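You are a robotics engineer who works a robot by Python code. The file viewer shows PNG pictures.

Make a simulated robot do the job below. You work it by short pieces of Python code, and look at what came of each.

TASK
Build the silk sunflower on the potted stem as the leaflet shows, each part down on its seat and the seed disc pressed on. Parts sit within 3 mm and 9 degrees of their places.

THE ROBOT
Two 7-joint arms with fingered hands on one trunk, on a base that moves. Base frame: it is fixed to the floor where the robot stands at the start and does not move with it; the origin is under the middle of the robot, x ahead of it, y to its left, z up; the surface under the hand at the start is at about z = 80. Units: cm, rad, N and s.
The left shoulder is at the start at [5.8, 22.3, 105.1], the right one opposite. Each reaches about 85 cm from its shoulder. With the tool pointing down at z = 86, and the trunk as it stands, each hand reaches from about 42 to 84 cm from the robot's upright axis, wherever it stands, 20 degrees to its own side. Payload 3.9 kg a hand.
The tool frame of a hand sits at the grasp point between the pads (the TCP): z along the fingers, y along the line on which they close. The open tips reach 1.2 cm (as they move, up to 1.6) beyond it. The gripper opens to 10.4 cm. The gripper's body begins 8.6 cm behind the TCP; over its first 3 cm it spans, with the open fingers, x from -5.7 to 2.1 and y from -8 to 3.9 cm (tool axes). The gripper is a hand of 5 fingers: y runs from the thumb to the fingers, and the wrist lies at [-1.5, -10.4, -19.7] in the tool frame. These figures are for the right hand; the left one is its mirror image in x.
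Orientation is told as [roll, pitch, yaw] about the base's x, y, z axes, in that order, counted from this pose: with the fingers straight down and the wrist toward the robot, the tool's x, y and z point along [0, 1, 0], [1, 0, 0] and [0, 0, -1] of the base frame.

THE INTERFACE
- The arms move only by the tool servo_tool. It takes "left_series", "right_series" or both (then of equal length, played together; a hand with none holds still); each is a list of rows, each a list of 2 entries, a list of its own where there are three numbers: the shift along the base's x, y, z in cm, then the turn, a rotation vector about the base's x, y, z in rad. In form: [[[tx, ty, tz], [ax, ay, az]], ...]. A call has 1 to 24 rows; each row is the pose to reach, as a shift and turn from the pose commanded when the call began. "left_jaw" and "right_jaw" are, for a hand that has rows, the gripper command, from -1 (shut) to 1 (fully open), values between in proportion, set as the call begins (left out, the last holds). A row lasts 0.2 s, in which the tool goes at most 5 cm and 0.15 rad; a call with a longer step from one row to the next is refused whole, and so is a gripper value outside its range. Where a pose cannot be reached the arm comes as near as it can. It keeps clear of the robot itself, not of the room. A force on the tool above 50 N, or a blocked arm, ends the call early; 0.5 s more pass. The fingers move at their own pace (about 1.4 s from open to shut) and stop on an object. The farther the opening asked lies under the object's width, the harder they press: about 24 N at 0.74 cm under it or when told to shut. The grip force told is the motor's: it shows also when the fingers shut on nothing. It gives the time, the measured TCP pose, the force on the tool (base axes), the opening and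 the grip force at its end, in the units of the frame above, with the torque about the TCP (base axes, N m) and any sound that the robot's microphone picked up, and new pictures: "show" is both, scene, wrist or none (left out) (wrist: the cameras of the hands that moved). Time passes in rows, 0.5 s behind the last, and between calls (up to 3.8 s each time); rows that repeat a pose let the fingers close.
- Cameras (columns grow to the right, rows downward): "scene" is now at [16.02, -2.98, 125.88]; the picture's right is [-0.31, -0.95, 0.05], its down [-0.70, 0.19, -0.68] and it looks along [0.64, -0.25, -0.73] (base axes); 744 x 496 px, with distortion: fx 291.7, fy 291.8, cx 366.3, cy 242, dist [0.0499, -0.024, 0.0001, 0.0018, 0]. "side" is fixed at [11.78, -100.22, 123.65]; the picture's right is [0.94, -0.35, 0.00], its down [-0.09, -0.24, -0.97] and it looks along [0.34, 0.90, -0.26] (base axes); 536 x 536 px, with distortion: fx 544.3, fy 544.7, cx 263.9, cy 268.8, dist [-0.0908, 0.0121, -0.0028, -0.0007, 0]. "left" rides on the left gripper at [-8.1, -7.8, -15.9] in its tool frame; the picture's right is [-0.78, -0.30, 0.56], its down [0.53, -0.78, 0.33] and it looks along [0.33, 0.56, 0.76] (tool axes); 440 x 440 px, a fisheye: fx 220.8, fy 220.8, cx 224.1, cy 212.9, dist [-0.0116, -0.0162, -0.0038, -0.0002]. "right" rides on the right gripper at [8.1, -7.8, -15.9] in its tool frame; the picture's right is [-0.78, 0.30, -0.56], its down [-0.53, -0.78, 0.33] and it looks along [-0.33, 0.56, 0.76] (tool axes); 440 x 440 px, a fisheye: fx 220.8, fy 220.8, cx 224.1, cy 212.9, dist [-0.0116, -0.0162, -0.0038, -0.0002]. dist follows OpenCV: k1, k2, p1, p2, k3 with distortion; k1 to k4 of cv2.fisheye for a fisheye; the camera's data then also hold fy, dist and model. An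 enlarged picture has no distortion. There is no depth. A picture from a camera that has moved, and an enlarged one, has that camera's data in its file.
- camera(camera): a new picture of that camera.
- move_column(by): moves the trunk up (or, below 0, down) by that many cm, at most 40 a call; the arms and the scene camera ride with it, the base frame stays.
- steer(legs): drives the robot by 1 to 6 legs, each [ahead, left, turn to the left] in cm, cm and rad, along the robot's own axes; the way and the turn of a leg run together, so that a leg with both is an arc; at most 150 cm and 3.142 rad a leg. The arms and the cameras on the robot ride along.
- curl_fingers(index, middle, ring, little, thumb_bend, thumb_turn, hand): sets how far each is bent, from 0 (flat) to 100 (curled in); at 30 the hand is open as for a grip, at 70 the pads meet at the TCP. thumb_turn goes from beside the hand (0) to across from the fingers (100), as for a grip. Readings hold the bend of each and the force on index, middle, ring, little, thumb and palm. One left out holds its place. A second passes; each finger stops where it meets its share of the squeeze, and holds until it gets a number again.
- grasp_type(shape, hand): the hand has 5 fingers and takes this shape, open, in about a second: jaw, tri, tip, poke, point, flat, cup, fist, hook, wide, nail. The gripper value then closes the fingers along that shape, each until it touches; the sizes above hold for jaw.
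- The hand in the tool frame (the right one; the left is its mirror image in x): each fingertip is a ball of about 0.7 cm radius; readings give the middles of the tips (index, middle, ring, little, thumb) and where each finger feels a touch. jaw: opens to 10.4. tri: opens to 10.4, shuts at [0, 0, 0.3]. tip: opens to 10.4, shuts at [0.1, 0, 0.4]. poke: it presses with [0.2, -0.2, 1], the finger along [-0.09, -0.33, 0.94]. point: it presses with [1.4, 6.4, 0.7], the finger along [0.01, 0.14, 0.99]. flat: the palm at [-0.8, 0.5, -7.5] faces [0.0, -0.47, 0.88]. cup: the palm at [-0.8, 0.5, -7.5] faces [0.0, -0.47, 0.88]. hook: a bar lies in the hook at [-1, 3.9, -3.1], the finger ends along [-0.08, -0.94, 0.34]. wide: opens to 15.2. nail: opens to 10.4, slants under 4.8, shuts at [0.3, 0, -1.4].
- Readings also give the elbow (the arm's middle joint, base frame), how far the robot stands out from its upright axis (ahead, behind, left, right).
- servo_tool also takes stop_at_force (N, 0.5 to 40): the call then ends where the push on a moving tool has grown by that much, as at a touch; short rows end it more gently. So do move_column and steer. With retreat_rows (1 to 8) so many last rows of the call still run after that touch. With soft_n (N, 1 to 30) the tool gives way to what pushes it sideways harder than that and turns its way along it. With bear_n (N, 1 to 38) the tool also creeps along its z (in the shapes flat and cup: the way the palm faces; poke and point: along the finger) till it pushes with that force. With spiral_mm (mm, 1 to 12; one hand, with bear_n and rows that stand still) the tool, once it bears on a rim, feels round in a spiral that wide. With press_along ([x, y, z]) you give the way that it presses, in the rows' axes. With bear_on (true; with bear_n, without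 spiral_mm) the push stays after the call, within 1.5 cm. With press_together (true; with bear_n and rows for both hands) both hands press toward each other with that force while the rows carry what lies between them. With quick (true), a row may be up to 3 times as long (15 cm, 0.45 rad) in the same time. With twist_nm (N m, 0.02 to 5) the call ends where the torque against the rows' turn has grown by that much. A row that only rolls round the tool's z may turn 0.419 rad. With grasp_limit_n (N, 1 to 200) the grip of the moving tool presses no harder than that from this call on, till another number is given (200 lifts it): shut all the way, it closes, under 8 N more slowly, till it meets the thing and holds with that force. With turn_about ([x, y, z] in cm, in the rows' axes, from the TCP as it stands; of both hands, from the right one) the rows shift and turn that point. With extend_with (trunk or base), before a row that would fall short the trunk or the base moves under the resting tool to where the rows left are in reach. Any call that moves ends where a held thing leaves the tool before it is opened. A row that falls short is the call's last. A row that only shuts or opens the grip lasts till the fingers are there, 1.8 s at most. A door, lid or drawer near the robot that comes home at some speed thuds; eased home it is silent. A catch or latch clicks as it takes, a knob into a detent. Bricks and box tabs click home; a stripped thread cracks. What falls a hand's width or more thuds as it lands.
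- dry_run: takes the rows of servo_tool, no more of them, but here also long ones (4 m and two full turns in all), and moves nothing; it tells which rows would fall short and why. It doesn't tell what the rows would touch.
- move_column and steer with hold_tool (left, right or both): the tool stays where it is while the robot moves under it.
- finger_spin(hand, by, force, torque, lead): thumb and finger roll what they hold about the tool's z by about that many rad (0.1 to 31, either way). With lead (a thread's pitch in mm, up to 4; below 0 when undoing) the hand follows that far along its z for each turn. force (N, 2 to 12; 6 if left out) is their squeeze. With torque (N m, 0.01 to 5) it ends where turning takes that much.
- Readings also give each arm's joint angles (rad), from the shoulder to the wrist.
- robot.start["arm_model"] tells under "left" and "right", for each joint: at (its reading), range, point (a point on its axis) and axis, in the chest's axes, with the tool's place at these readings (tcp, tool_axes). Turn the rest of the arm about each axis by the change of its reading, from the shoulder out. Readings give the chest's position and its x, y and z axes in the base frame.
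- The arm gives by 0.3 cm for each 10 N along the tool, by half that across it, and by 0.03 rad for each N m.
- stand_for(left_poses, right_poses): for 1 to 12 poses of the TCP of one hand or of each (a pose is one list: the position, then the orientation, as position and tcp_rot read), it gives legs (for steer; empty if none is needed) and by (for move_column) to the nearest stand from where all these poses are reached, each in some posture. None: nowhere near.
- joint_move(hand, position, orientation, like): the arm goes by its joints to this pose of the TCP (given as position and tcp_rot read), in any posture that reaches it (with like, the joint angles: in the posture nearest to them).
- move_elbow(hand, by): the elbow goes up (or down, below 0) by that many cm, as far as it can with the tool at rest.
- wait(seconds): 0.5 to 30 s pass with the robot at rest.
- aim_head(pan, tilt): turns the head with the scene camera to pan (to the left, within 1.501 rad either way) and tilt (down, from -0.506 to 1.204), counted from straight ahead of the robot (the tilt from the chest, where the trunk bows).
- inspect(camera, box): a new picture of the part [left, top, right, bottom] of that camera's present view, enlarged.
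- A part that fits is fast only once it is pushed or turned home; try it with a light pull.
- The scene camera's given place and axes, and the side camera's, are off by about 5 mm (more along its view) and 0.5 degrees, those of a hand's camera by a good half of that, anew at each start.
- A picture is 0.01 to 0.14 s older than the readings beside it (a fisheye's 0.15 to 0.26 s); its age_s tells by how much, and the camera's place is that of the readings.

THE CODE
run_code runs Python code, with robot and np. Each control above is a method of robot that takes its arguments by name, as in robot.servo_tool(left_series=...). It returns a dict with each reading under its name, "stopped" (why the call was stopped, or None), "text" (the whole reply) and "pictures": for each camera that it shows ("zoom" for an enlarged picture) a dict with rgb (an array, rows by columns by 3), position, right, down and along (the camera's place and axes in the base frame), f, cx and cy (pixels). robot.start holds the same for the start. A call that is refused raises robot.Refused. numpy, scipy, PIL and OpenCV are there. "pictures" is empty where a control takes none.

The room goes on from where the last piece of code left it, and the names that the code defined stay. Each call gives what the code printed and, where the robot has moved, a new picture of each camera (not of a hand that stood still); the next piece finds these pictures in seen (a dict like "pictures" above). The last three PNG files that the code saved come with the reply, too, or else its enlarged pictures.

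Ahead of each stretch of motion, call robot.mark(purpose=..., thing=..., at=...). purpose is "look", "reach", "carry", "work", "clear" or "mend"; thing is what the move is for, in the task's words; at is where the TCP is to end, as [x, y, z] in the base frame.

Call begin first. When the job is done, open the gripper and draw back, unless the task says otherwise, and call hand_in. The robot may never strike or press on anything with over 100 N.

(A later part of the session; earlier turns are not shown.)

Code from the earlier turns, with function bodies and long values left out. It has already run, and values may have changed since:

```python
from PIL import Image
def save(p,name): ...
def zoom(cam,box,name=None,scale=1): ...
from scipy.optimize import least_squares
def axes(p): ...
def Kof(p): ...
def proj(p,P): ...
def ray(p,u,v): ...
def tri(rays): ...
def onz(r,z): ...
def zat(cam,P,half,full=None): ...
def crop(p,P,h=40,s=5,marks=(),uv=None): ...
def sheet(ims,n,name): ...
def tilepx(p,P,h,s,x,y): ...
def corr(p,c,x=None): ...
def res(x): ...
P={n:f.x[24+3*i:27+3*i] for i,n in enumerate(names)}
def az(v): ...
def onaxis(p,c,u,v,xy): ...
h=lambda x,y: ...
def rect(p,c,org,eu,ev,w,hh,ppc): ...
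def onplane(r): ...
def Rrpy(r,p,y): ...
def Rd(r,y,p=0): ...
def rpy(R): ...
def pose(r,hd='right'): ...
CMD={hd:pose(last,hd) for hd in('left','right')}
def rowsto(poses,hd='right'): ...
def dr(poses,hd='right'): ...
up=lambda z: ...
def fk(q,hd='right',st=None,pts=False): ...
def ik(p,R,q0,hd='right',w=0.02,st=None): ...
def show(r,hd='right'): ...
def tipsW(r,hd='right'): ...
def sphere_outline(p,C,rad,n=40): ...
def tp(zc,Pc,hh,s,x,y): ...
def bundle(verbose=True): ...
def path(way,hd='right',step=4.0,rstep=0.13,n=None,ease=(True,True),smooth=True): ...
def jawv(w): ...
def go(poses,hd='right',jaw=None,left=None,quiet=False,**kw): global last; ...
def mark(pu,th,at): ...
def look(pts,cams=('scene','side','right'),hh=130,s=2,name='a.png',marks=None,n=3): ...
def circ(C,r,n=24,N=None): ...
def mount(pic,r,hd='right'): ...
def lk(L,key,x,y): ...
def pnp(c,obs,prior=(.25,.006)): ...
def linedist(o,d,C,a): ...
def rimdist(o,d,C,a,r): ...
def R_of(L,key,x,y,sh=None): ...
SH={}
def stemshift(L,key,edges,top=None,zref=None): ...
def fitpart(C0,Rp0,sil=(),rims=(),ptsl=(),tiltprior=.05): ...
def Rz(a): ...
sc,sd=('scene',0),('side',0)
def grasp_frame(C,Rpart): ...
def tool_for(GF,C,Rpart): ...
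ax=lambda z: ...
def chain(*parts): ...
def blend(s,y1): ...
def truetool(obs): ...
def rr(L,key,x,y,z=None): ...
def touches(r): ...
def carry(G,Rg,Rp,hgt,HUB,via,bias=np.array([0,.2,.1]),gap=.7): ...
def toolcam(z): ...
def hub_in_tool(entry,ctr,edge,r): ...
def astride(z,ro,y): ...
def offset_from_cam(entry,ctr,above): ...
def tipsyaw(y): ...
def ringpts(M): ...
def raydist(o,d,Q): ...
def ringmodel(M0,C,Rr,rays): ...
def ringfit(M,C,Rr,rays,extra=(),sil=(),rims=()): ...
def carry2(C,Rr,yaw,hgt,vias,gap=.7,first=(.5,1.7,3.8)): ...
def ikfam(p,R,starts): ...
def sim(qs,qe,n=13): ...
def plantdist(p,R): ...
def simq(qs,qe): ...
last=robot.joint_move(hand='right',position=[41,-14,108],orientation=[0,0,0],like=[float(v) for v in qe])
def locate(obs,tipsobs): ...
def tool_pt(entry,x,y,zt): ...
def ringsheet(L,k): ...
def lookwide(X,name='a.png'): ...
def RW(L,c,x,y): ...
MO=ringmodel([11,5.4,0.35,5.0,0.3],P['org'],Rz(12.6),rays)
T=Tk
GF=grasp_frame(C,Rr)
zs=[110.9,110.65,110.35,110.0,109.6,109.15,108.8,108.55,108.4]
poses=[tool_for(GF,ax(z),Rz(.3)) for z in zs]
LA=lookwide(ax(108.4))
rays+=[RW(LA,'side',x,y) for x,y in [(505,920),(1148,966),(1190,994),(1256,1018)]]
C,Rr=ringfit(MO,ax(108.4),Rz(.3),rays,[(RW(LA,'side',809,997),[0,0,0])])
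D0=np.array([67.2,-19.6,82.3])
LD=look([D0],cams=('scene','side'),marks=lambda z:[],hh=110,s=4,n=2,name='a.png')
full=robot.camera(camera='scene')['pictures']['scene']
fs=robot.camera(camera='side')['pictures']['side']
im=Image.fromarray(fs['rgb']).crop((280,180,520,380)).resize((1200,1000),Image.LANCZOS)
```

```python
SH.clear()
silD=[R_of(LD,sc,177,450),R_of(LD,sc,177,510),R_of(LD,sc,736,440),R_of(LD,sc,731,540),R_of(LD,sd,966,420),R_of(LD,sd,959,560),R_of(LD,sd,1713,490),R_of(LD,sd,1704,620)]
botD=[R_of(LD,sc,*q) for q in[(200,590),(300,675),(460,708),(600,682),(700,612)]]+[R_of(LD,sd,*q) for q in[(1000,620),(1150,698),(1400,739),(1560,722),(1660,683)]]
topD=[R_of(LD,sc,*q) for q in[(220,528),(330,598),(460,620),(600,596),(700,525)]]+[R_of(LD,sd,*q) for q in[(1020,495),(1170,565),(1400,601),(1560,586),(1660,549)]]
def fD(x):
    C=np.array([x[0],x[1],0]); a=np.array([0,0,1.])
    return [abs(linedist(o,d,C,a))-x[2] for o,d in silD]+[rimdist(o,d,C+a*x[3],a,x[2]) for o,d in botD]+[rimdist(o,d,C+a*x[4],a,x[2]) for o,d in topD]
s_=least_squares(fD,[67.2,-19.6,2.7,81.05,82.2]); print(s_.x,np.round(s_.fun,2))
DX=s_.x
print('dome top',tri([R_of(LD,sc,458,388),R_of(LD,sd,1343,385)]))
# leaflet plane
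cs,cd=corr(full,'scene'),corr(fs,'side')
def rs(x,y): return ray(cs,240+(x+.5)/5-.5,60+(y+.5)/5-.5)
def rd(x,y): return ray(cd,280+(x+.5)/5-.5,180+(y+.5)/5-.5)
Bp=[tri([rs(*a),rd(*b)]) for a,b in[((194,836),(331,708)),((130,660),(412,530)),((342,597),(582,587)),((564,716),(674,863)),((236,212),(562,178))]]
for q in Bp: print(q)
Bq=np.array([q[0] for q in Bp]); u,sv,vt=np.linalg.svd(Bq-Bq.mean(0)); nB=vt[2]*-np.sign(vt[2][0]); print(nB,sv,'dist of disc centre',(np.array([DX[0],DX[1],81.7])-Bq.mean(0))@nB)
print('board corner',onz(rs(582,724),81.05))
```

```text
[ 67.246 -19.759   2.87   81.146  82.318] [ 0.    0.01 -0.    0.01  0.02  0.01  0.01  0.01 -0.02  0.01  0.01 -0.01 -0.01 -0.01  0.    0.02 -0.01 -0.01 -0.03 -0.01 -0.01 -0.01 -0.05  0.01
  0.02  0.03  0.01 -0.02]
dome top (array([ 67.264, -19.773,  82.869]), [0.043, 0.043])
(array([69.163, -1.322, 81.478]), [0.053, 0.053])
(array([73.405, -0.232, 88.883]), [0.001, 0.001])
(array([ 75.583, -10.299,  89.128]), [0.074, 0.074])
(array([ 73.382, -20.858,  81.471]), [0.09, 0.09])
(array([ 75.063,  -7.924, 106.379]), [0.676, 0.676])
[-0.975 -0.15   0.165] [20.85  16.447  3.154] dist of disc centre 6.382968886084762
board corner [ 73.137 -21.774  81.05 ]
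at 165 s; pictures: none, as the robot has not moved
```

```python
P['disc']=np.array([DX[0],DX[1],DX[4]])
pa,Ra=CMD['right']
wayA=[(pa+up(.0),Ra),(pa+up(.15),Ra),(pa+up(.7),Ra),(pa+up(1.8),Ra),(pa+up(3.0),Ra)]
Rg=Rd(0,-16,0); G=P['disc']+[.1,.05,.3]
def wB(): return path([(np.array([59.3,-40,112.6]),Rd(-1,-12.5,-1.5)),(np.array([62.5,-28,110.8]),Rd(0,-14,-.7)),(np.array([65.5,-21,101]),Rd(0,-15.5,0)),(G+[-.4,-.1,9],Rg),(G+up(2.6),Rg)],step=4.6)
full_=chain(wayA,wB)
t=robot.dry_run(right_series=rowsto(full_+[(G+up(-.3),Rg)]))['text']; print(len(full_),t)
for p_,R_ in full_: print(p_,np.degrees(rpy(R_)).round(1))
qs=np.array(last['right_joint angles'])
for p_,R_ in full_[6::2]+[(G,Rg)]:
    qs=ikfam(p_,R_,(qs,))[0][0]; J=fk(qs,pts=True)[2]
    seg=np.linspace(J[3],J[5],20); rr_=np.linalg.norm(seg[:,:2]-T[:2],axis=1); d_=np.hypot(np.maximum(rr_-9.2,0),np.maximum(np.abs(seg[:,2]-107)-2,0))
    print(p_.round(1),'elbow',J[3].round(1),'wrist',J[5].round(1),'forearm axis to flower',d_.min().round(1))
```

```text
17 every row is in reach
right fingertips at the last pose, as now bent (base frame): [[68.7, -19.2, 81.9], [68.2, -21.0, 81.9], [65.9, -22.0, 88.1], [65.4, -23.0, 88.7], [65.9, -19.4, 82.0]]
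[ 58.197 -44.002 108.949] [ -1.6  -2.  -11.7]
[ 58.197 -44.002 109.099] [ -1.6  -2.  -11.7]
[ 58.197 -44.002 109.649] [ -1.6  -2.  -11.7]
[ 58.197 -44.002 110.749] [ -1.6  -2.  -11.7]
[ 58.197 -44.002 111.949] [ -1.6  -2.  -11.7]
[ 58.766 -41.947 112.405] [ -1.3  -1.7 -12.1]
[ 59.889 -37.746 112.526] [ -0.8  -1.3 -12.8]
[ 60.937 -33.538 112.069] [ -0.3  -1.  -13.3]
[ 62.047 -29.408 111.225] [ -0.   -0.8 -13.8]
[ 63.306 -25.754 109.328] [  0.   -0.5 -14.4]
[ 64.338 -23.14  106.008] [  0.   -0.2 -14.9]
[ 65.253 -21.325 102.158] [  0.   -0.  -15.4]
[ 66.083 -20.421  97.977] [  0.    0.  -15.7]
[ 66.728 -19.916  93.694] [  0.   0. -16.]
[ 67.129 -19.755  89.355] [  0.   0. -16.]
[ 67.299 -19.714  86.525] [  0.   0. -16.]
[ 67.346 -19.709  85.218] [  0.   0. -16.]
[ 59.9 -37.7 112.5] elbow [ 23.4 -46.7 119.2] wrist [ 49.  -36.5 132. ] forearm axis to flower 20.8
[ 62.  -29.4 111.2] elbow [ 26.7 -42.9 120.7] wrist [ 51.3 -28.3 130.8] forearm axis to flower 20.5
[ 64.3 -23.1 106. ] elbow [ 30.2 -39.7 119.2] wrist [ 53.8 -21.9 125.7] forearm axis to flower 17.9
[ 66.1 -20.4  98. ] elbow [ 32.6 -38.5 114.7] wrist [ 55.6 -19.  117.7] forearm axis to flower 13.7
[ 67.1 -19.8  89.4] elbow [ 33.6 -38.  109. ] wrist [ 56.7 -18.3 109.1] forearm axis to flower 11.3
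[ 67.3 -19.7  85.2] elbow [ 33.7 -37.8 106. ] wrist [ 56.9 -18.3 104.9] forearm axis to flower 11.3
[ 67.3 -19.7  82.6] elbow [ 33.7 -37.7 104.1] wrist [ 56.9 -18.3 102.3] forearm axis to flower 11.6
at 165 s; pictures: scene, side
```

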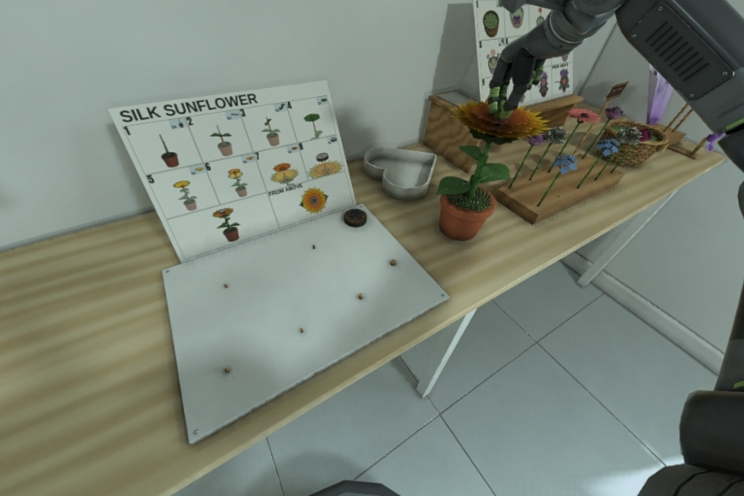

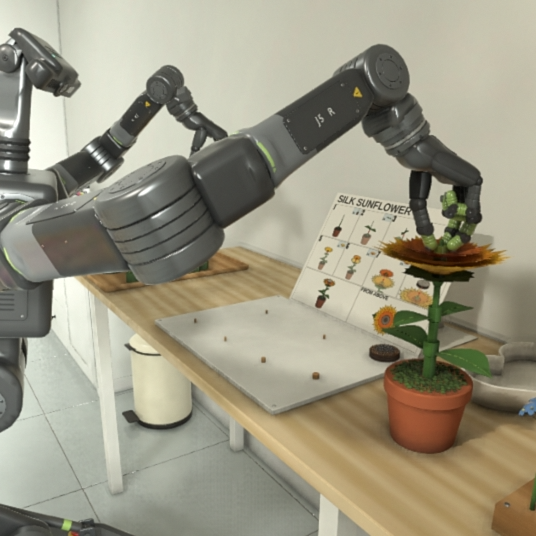

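```python
mark('clear','orange petal ring',wayA[-1][0]); go(wayA,jaw=jawv(2.4))
if not last['stopped']:
    mark('reach','seed disc',G); go(wB(),jaw=jawv(6.7))
    print(tipsW(last)[[0,1,4]])
    LK=look([P['disc']+up(1.2)],cams=('scene','side','right','left'),marks=lambda z:[(proj(z,circ(P['disc'],2.87)),(255,0,0))],hh=220,s=2,n=2,name='b.png')
    LS=lookwide(ax(108.4))
```

```text
stopped: None | t 167.5 | pos [58.27, -44.07, 111.85] rpy [ -1.604  -2.12  -11.918] F [-0.2, 0.5, 0.3] M [0.01, 0.02, -0.01] w 2.41 grip 0.0
  tips [[0.87, 1.85, 0.39], [-0.88, 1.87, 0.42], [-2.47, -0.69, -5.54], [-3.67, -0.79, -6.12], [0.03, -1.99, 0.38]] ff [0.1, 0.1, 0.0, 0.1, 0.1, 0.0] bend [60.0, 61.0, 95.0, 96.0, 61.0, 100.0]
  q [2.208, 1.026, -1.546, 1.314, 1.37, -1.478, 0.454] elbow [21.24, -49.24, 116.66] chest [1.03, -0.16, 108.08] base [0.11, 0.06, -0.006]
   ["right joints allow a turn about the tool's z of: [1.92, -1.222]"]
  meas-cmd [ 0.073 -0.068 -0.099] [-0.036 -0.093 -0.248]
stopped: None | t 170.6 | pos [67.35, -19.66, 85.17] rpy [ -0.115  -0.172 -16.043] F [-0.3, 0.7, -0.4] M [-0.03, -0.01, 0.01] w 6.66 grip 0.1
  tips [[0.86, 4.0, 0.4], [-0.89, 4.07, 0.45], [-2.47, -0.69, -5.54], [-3.67, -0.79, -6.12], [0.01, -4.03, 0.31]] ff [0.1, 0.0, 0.1, 0.1, 0.0, 0.0] bend [44.0, 44.0, 95.0, 96.0, 45.0, 99.0]
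  q [1.77, 0.555, -1.742, 1.344, 1.04, -1.168, 1.227] elbow [33.68, -37.73, 108.66] chest [1.21, 0.17, 107.7] base [0.11, 0.06, -0.006]
   ["right joints allow a turn about the tool's z of: [1.396, -1.571]"]
  meas-cmd [ 0.004  0.049 -0.048] [-0.158 -0.134 -0.043]
[[ 71.433 -19.94   84.78 ]
 [ 71.017 -21.641  84.734]
 [ 63.48  -18.538  84.848]]
at 171 s; pictures: scene, right, side, b.png, a.png
```

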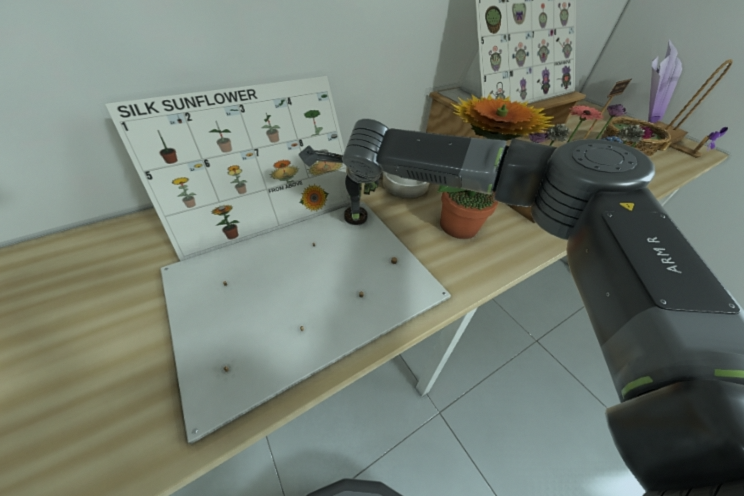

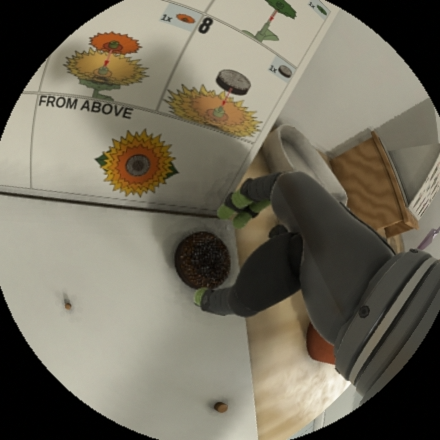

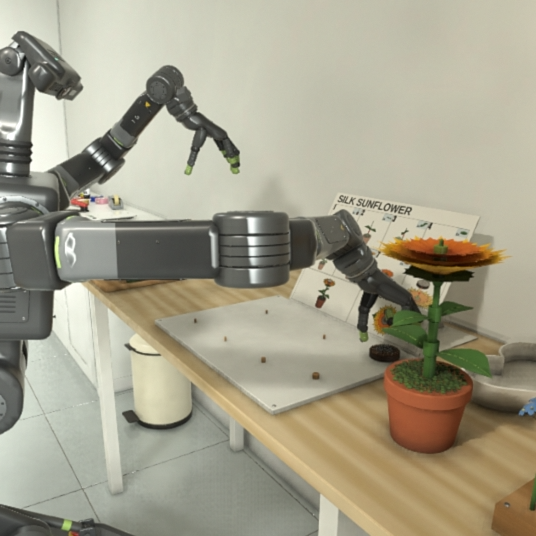

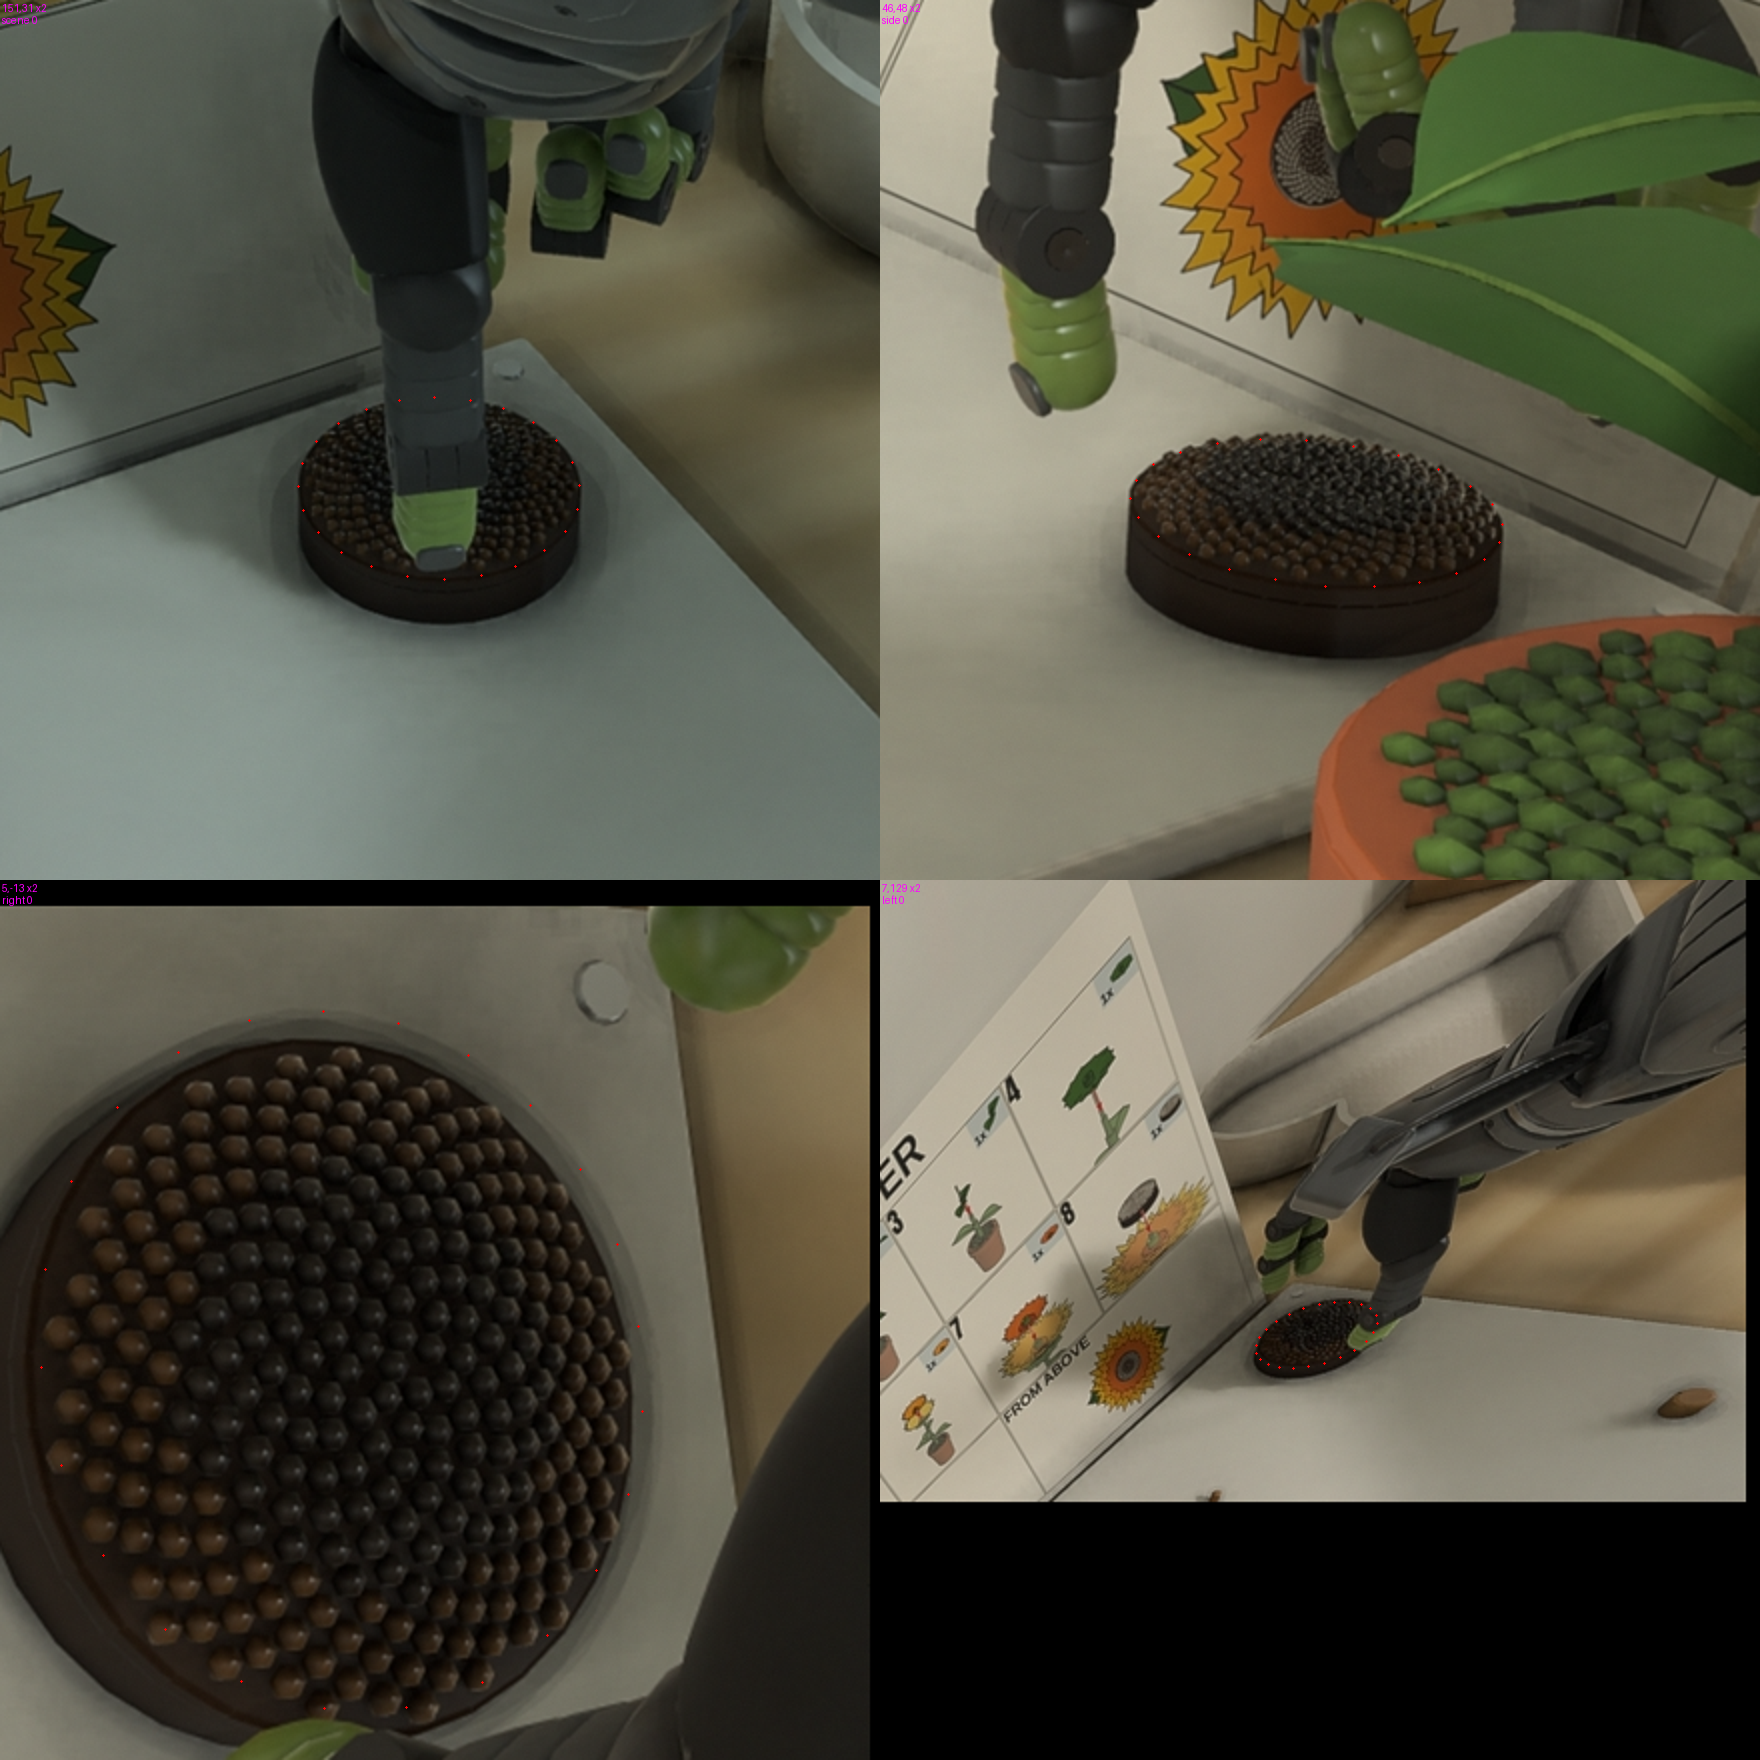

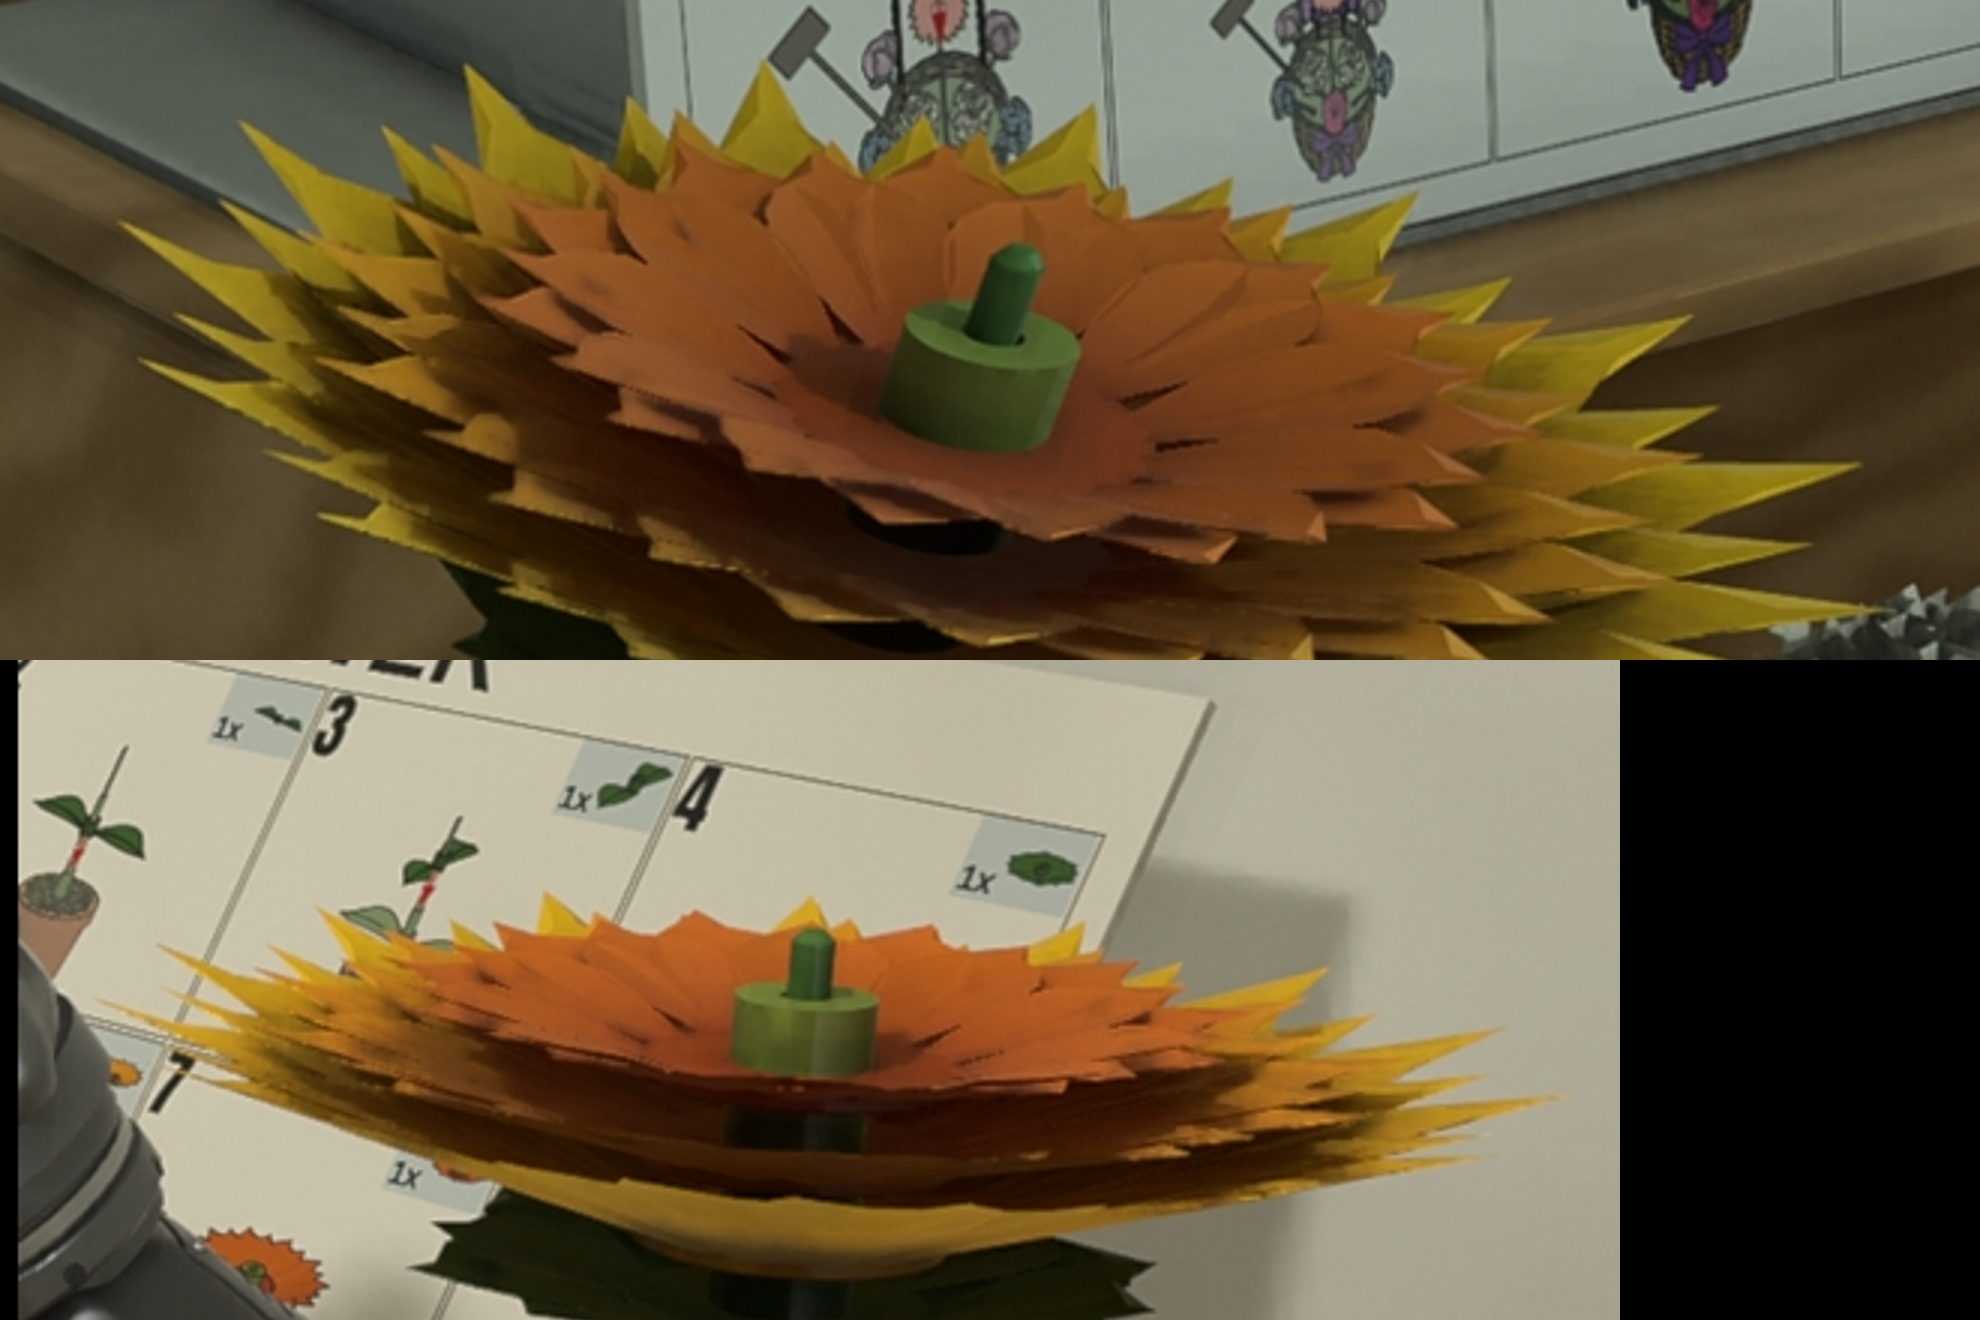

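```python
zl=robot.inspect(camera='right',box=[88,112,188,212])['pictures']['zoom']
Image.fromarray(zl['rgb']).save('c.png')
# rectify on the leaflet's plane
Bq4=Bq[:4]; uB=(Bq4[3]-Bq4[0]); uB/=np.linalg.norm(uB); vB=Bq4[1]-Bq4[0]; vB-=vB@uB*uB; vB/=np.linalg.norm(vB)
zc=corr(zl,'right'); o_,d_=ray(zc,zl['rgb'].shape[1]/2,zl['rgb'].shape[0]/2); nn=np.cross(uB,vB); X0=o_+d_*((Bq4[0]-o_)@nn)/(d_@nn)
n_=1100; g=(np.arange(n_)-n_/2)/n_*10
U,V=np.meshgrid(g,-g); Q=X0+U[...,None]*uB+V[...,None]*vB
uv=np.array(proj(zc,Q.reshape(-1,3))).reshape(n_,n_,2).astype(np.float32)
import cv2
imR=cv2.remap(zl['rgb'],uv[...,0],uv[...,1],cv2.INTER_CUBIC); Image.fromarray(imR).save('a.png')
SH.clear()
rays=[RW(LS,'scene',x,y) for x,y in [(679,140),(597,170),(510,200),(500,250),(476,298),(1327,266),(1454,314),(1474,372),(1540,434),(1483,478),(1459,526),(1326,541),(1229,209),(1084,184),(948,146),(823,152)]]
rays+=[RW(LS,'side',x,y) for x,y in [(496,923),(593,917),(697,911),(936,925),(1138,962),(1183,988),(1251,1018)]]
C,Rr=ringfit(MO,ax(108.4),Rz(.3),rays,[(RW(LS,'side',806,996),[0,0,0]),(RW(LS,'scene',993,333),[0,0,0])])
print('tip',tri([RW(LS,'scene',1021,246),RW(LS,'side',813,929)]),T)
```

```text
res [-0.02 -0.02 -0.   -0.02 -0.05  0.03 -0.02  0.04 -0.12 -0.02 -0.   -0.05 -0.04  0.01 -0.12  0.02  0.    0.03  0.01 -0.    0.02  0.03 -0.02  0.12
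  0.03 -0.    0.07  0.02 -0.01  0.06 -0.02 -0.03  0.03 -0.02 -0.02 -0.    0.   -0.    0.01 -0.01 -0.   -0.01 -0.02 -0.01 -0.02 -0.03  0.   -0.07
 -0.04  0.02 -0.03  0.02  0.01  0.11 -0.02  0.01 -0.   -0.01 -0.   -0.04 -0.    0.01  0.04  0.01  0.01  0.05 -0.05  0.07  0.06 -0.02  0.02  0.
 -0.02 -0.02 -0.  ]
top [ 58.203 -43.968 108.367] axis [-0.     0.007  1.   ] tilt deg 0.3956137553851991 yaw 1.4597222427160457
[0, 1, 2, 3, 4, 17, 16, 15, 14, 13, 12, 11, 18, 19, 20, 21, 6, 5, 4, 2, 0, 21, 20]
tip (array([ 58.233, -43.957, 109.245]), [0.029, 0.029]) [ 58.24  -43.987 109.241]
at 171 s; pictures: c.png, a.png
```

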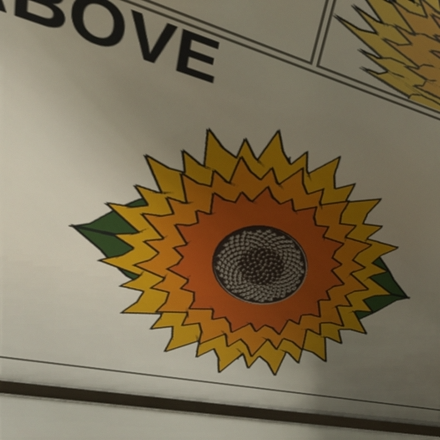

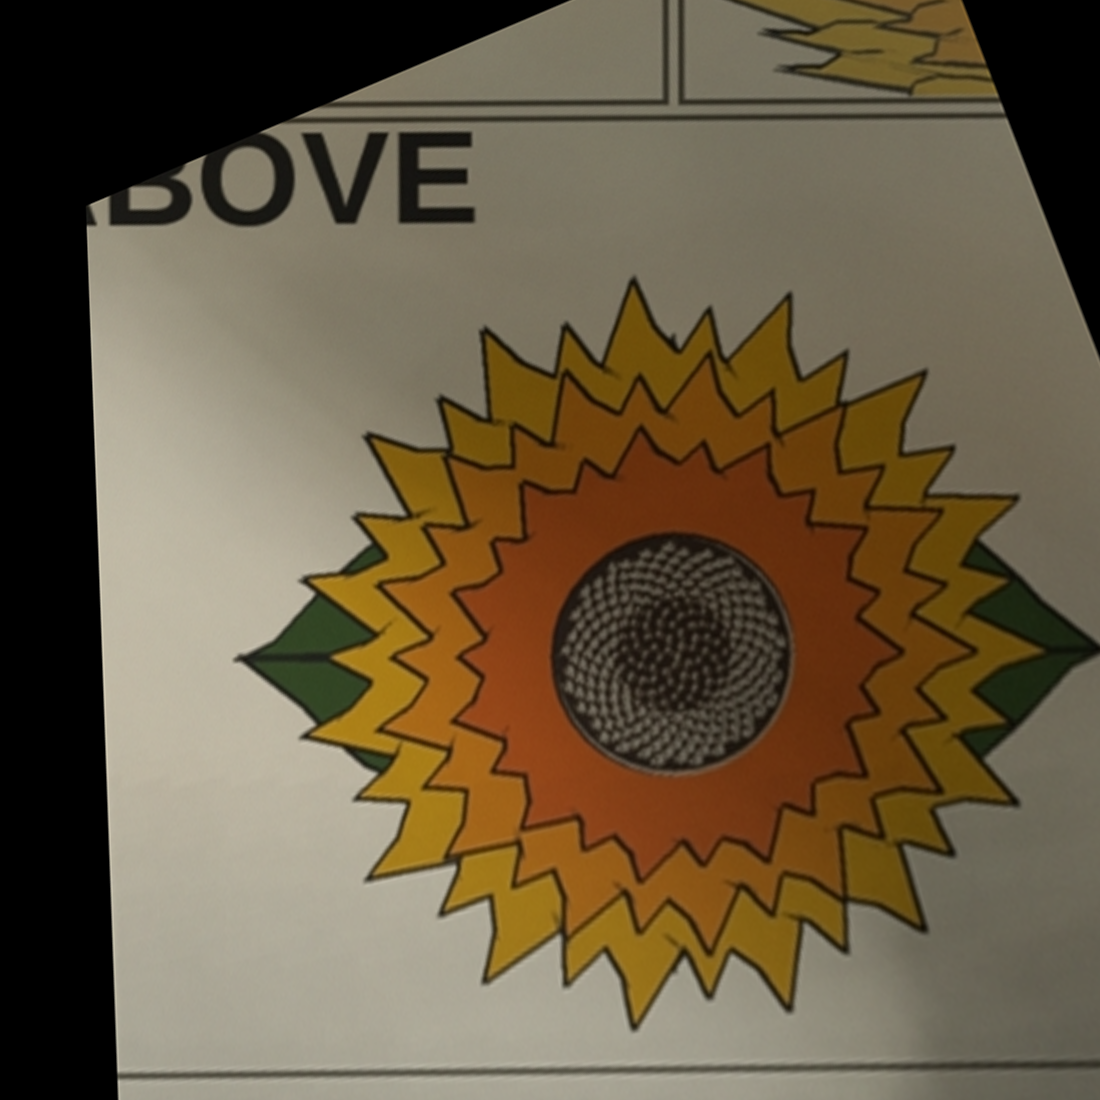

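```python
SH.clear()
to=[(2,'side',lk(LK,('side',0),1066,360)),(2,'scene',lk(LK,('scene',0),434,522)),(0,'right',lk(LK,('right',0),730,933))]
W,ctr=locate([(P['s3'],lk(LK,('right',0),603,992)),(np.array([DX[0],DX[1],82.85]),lk(LK,('right',0),385,1378))],to)
Rg=CMD['right'][1]; ctr=ctr-.1*Rg[:,1]
print(W,'need',P['disc']-ctr)
print('disc centre in tool',tool_pt(LK['right',0],385,1378,2.45))
```

```text
true-cmd [0.172 0.072 0.021] [ 0.008  0.233 -0.529] res [1.8 2.4 0.7 0.4 1.1]
tips tool [[-0.7919043133793005, 3.9400677749230515, 0.3891712068525884], [-0.89, 3.99, 0.63], [0.017847597035536553, -4.296650406957282, 0.3998525281006942]]
[[ 71.069 -21.517  84.834]
 [ 71.088 -21.625  84.594]
 [ 63.403 -18.397  84.855]] need [-0.042  0.24  -2.466]
disc centre in tool [-0.246 -0.247  2.45 ]
at 171 s; pictures: none, as the robot has not moved
```

```python
to=[(2,'side',lk(LK,('side',0),1066,360)),(2,'scene',lk(LK,('scene',0),434,522)),(1,'right',lk(LK,('right',0),730,933))]
W,ctr=locate([(P['s3'],lk(LK,('right',0),603,992)),(np.array([DX[0],DX[1],82.85]),lk(LK,('right',0),385,1378))],to)
Rg=CMD['right'][1]; ctr=ctr-.1*Rg[:,1]
print(W,'need',P['disc']-ctr)
for w in W: print('gap',np.linalg.norm((w-P['disc'])[:2])-3.57)
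```

```text
true-cmd [0.172 0.072 0.021] [ 0.008  0.233 -0.529] res [1.8 2.4 0.7 0.4 0.4]
tips tool [[0.86, 3.92, 0.58], [-0.9307275312000162, 4.063266666711091, 0.5517727057992018], [0.01785003462977407, -4.296647703015901, 0.3998480595437604]]
[[ 71.519 -19.927  84.642]
 [ 71.147 -21.685  84.671]
 [ 63.403 -18.397  84.855]] need [-0.169 -0.142 -2.438]
gap 0.7060132799332721
gap 0.7802519869721185
gap 0.5073381318198087
at 171 s; pictures: none, as the robot has not moved
```

```python
pa,Ra=CMD['right']; Rg=Rd(0,-16,-.7); dG=np.array([-.19,-.15,-2.76]); G=pa+dG
go([(pa+dG*[1,1,.3],Rg),(pa+dG*[1,1,.62],Rg),(G+up(.5),Rg),(G+up(.2),Rg),(G,Rg)],jaw=jawv(6.35),stop_at_force=6); print(touches(last))
LK=look([P['disc']],cams=('side','scene','right'),marks=lambda z:[],hh=165,s=2,n=3,name='b.png')
```

```text
stopped: None | t 172.8 | pos [66.99, -19.83, 82.47] rpy [ -0.057  -0.802 -16.043] F [0.4, -0.5, -0.6] M [-0.04, -0.02, 0.0] w 6.43 grip 0.1
  tips [[0.92, 3.87, 0.43], [-0.94, 3.93, 0.38], [-2.47, -0.69, -5.54], [-3.69, -0.78, -6.22], [-0.05, -3.97, 0.31]] ff [0.1, 0.1, 0.0, 0.1, 0.0, 0.0] bend [45.0, 46.0, 95.0, 96.0, 45.0, 99.0]
  q [1.73, 0.562, -1.772, 1.356, 0.986, -1.122, 1.274] elbow [33.79, -38.32, 107.53] chest [1.19, -0.05, 107.88] base [0.11, 0.06, -0.006]
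   ["right joints allow a turn about the tool's z of: [1.396, -1.745]"]
  meas-cmd [-0.166  0.029  0.012] [-0.083 -0.082 -0.044]
[]
at 173 s; pictures: scene, right, side, b.png
```

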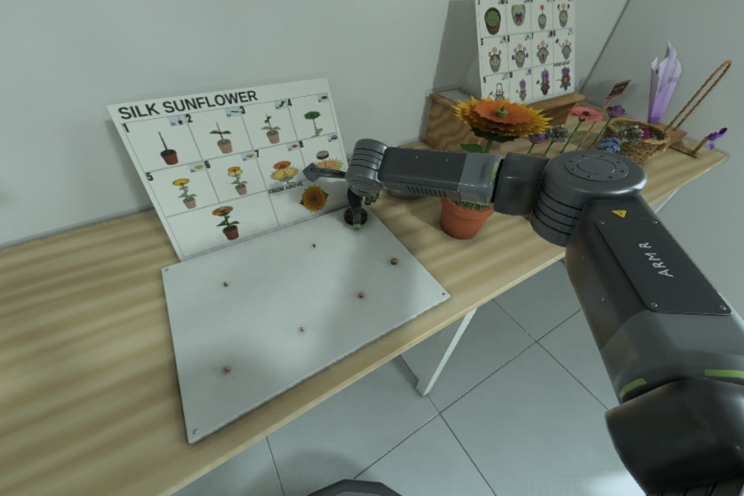

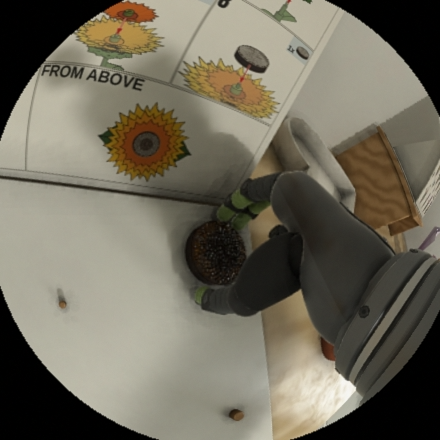

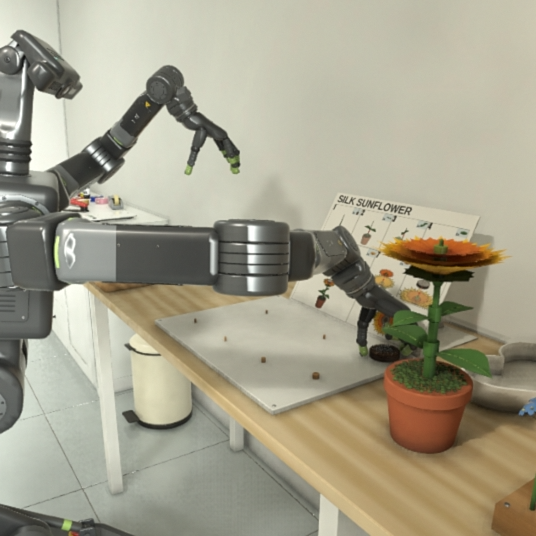

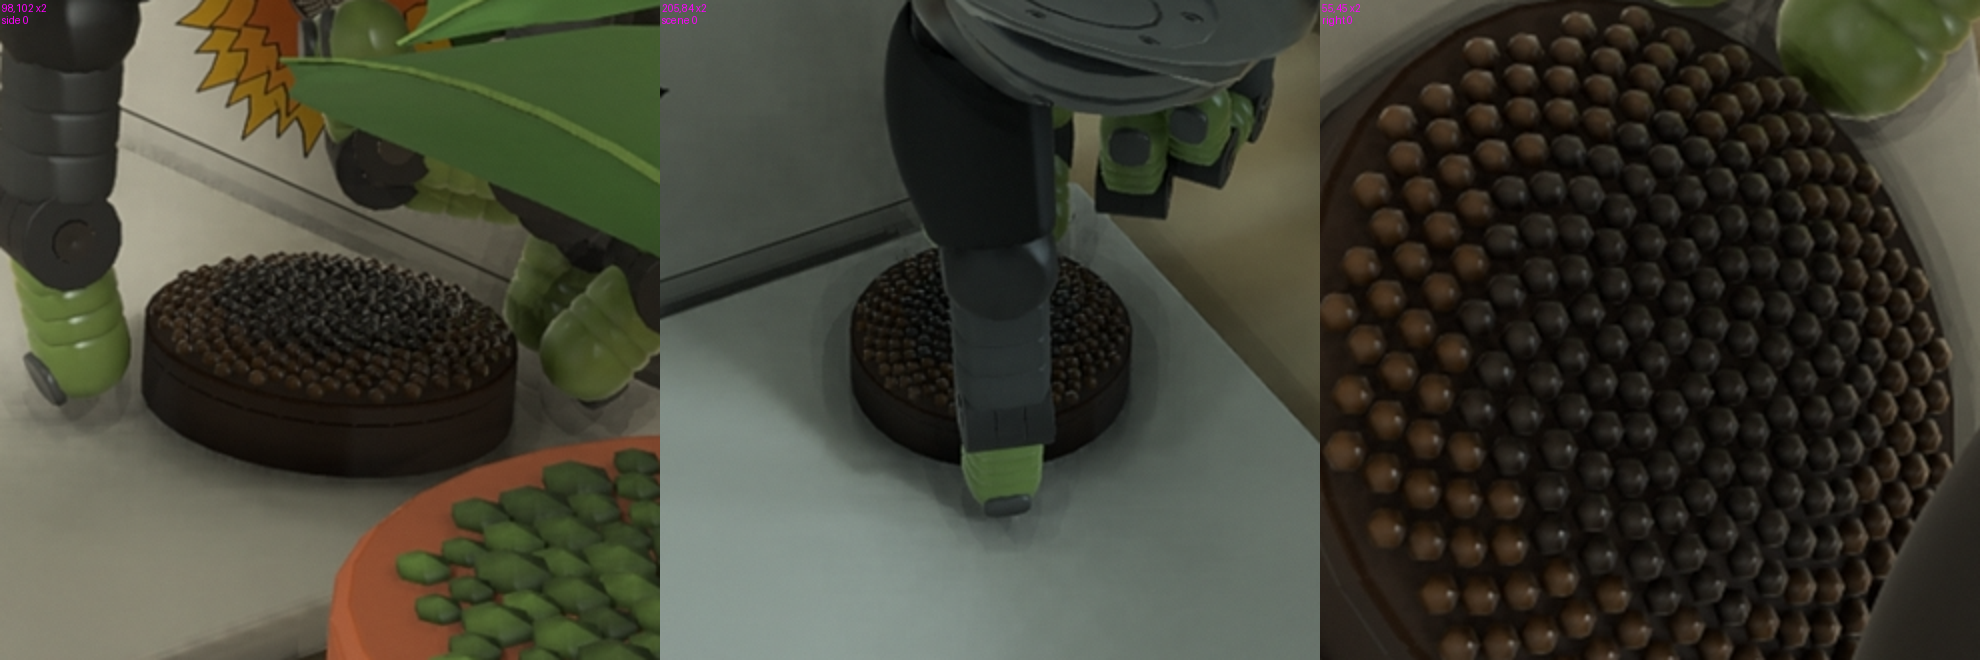

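```python
to=[(2,'side',lk(LK,('side',0),81,347)),(2,'scene',lk(LK,('scene',0),1002,474)),(1,'side',lk(LK,('side',0),589,354)),(0,'side',lk(LK,('side',0),548,305)),(1,'right',lk(LK,('right',0),1852,42))]
W,ctr=locate([(np.array([DX[0],DX[1],82.85]),lk(LK,('right',0),1690,305))],to)
Rg=CMD['right'][1]; ctr=ctr-.1*Rg[:,1]
print(W,'need',P['disc']-ctr)
for w in W: print('gap',np.linalg.norm((w-P['disc'])[:2])-3.57)
```

```text
true-cmd [-0.324  0.059  0.204] [-0.096 -0.234  0.017] res [2.8 1.8 1.  4.6 0.9 3. ]
tips tool [[0.9109368787798343, 4.114821460865489, 0.44486801329448755], [-0.9292881293242151, 3.970725480944978, 0.5382402978588702], [-0.00023528139759955132, -3.7570499436831297, 0.42497437688510575]]
[[ 71.045 -20.059  82.285]
 [ 70.401 -21.789  82.19 ]
 [ 63.227 -18.768  82.175]] need [0.222 0.101 0.11 ]
gap 0.24114321429895424
gap 0.18230509685781326
gap 0.5688325934118974
at 173 s; pictures: none, as the robot has not moved
```

```python
pa,Rg=CMD['right']; G=pa+[.15,.03,-.22]
go([(G+up(.08),Rg),(G,Rg)],stop_at_force=8); print(touches(last))
if not last['stopped']:
    go([(G,Rg)],jaw=-1,grasp_limit_n=12); print(touches(last))
LK=look([P['disc']],cams=('side','scene','right'),marks=lambda z:[(proj(z,circ(P['disc'],2.87)),(255,0,0))],hh=165,s=2,n=3,name='b.png')
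```

```text
stopped: None | t 173.5 | pos [67.23, -19.88, 82.31] rpy [ -0.115  -0.917 -15.986] F [-1.1, 0.2, 0.1] M [-0.01, 0.02, 0.01] w 6.43 grip 0.1
  tips [[0.92, 3.87, 0.43], [-0.94, 3.93, 0.38], [-2.47, -0.69, -5.54], [-3.69, -0.78, -6.22], [-0.05, -3.97, 0.31]] ff [0.1, 0.0, 0.0, 0.0, 0.5, 0.1] bend [45.0, 46.0, 95.0, 96.0, 45.0, 99.0]
  q [1.724, 0.557, -1.77, 1.346, 0.986, -1.117, 1.272] elbow [34.0, -37.95, 107.32] chest [1.19, -0.04, 107.89] base [0.11, 0.06, -0.006]
   ["right joints allow a turn about the tool's z of: [1.222, -1.745]"]
  meas-cmd [-0.076 -0.051  0.072] [-0.17  -0.177  0.013]
['right_touch: [-, -, -, -, [0.39, -4.47, 1.19]]']
stopped: None | t 174.7 | pos [67.22, -19.89, 82.32] rpy [ -0.057  -0.745 -16.043] F [-0.6, 0.5, 0.8] M [0.03, 0.05, 0.0] w 5.11 grip 12.2
  tips [[0.95, 3.17, 0.39], [-0.85, 3.22, 0.31], [-2.41, -0.75, -5.84], [-3.56, -0.78, -6.58], [0.02, -3.43, 0.31]] ff [4.0, 5.1, 0.0, 0.0, 9.8, 0.0] bend [51.0, 51.0, 97.0, 98.0, 50.0, 100.0]
  q [1.724, 0.557, -1.772, 1.346, 0.986, -1.117, 1.272] elbow [34.0, -37.95, 107.32] chest [1.18, -0.04, 107.88] base [0.11, 0.06, -0.006]
   ["right joints allow a turn about the tool's z of: [1.222, -1.745]"]
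  meas-cmd [-0.086 -0.061  0.082] [-0.067 -0.027 -0.044]
['right_mean force: [-0.17, 0.11, 0.59]', 'right_touch: [[0.8, 2.67, 0.36], [-0.79, 2.7, 0.39], -, -, [0.02, -3.04, 0.42]]']
at 175 s; pictures: scene, right, side, b.png
```

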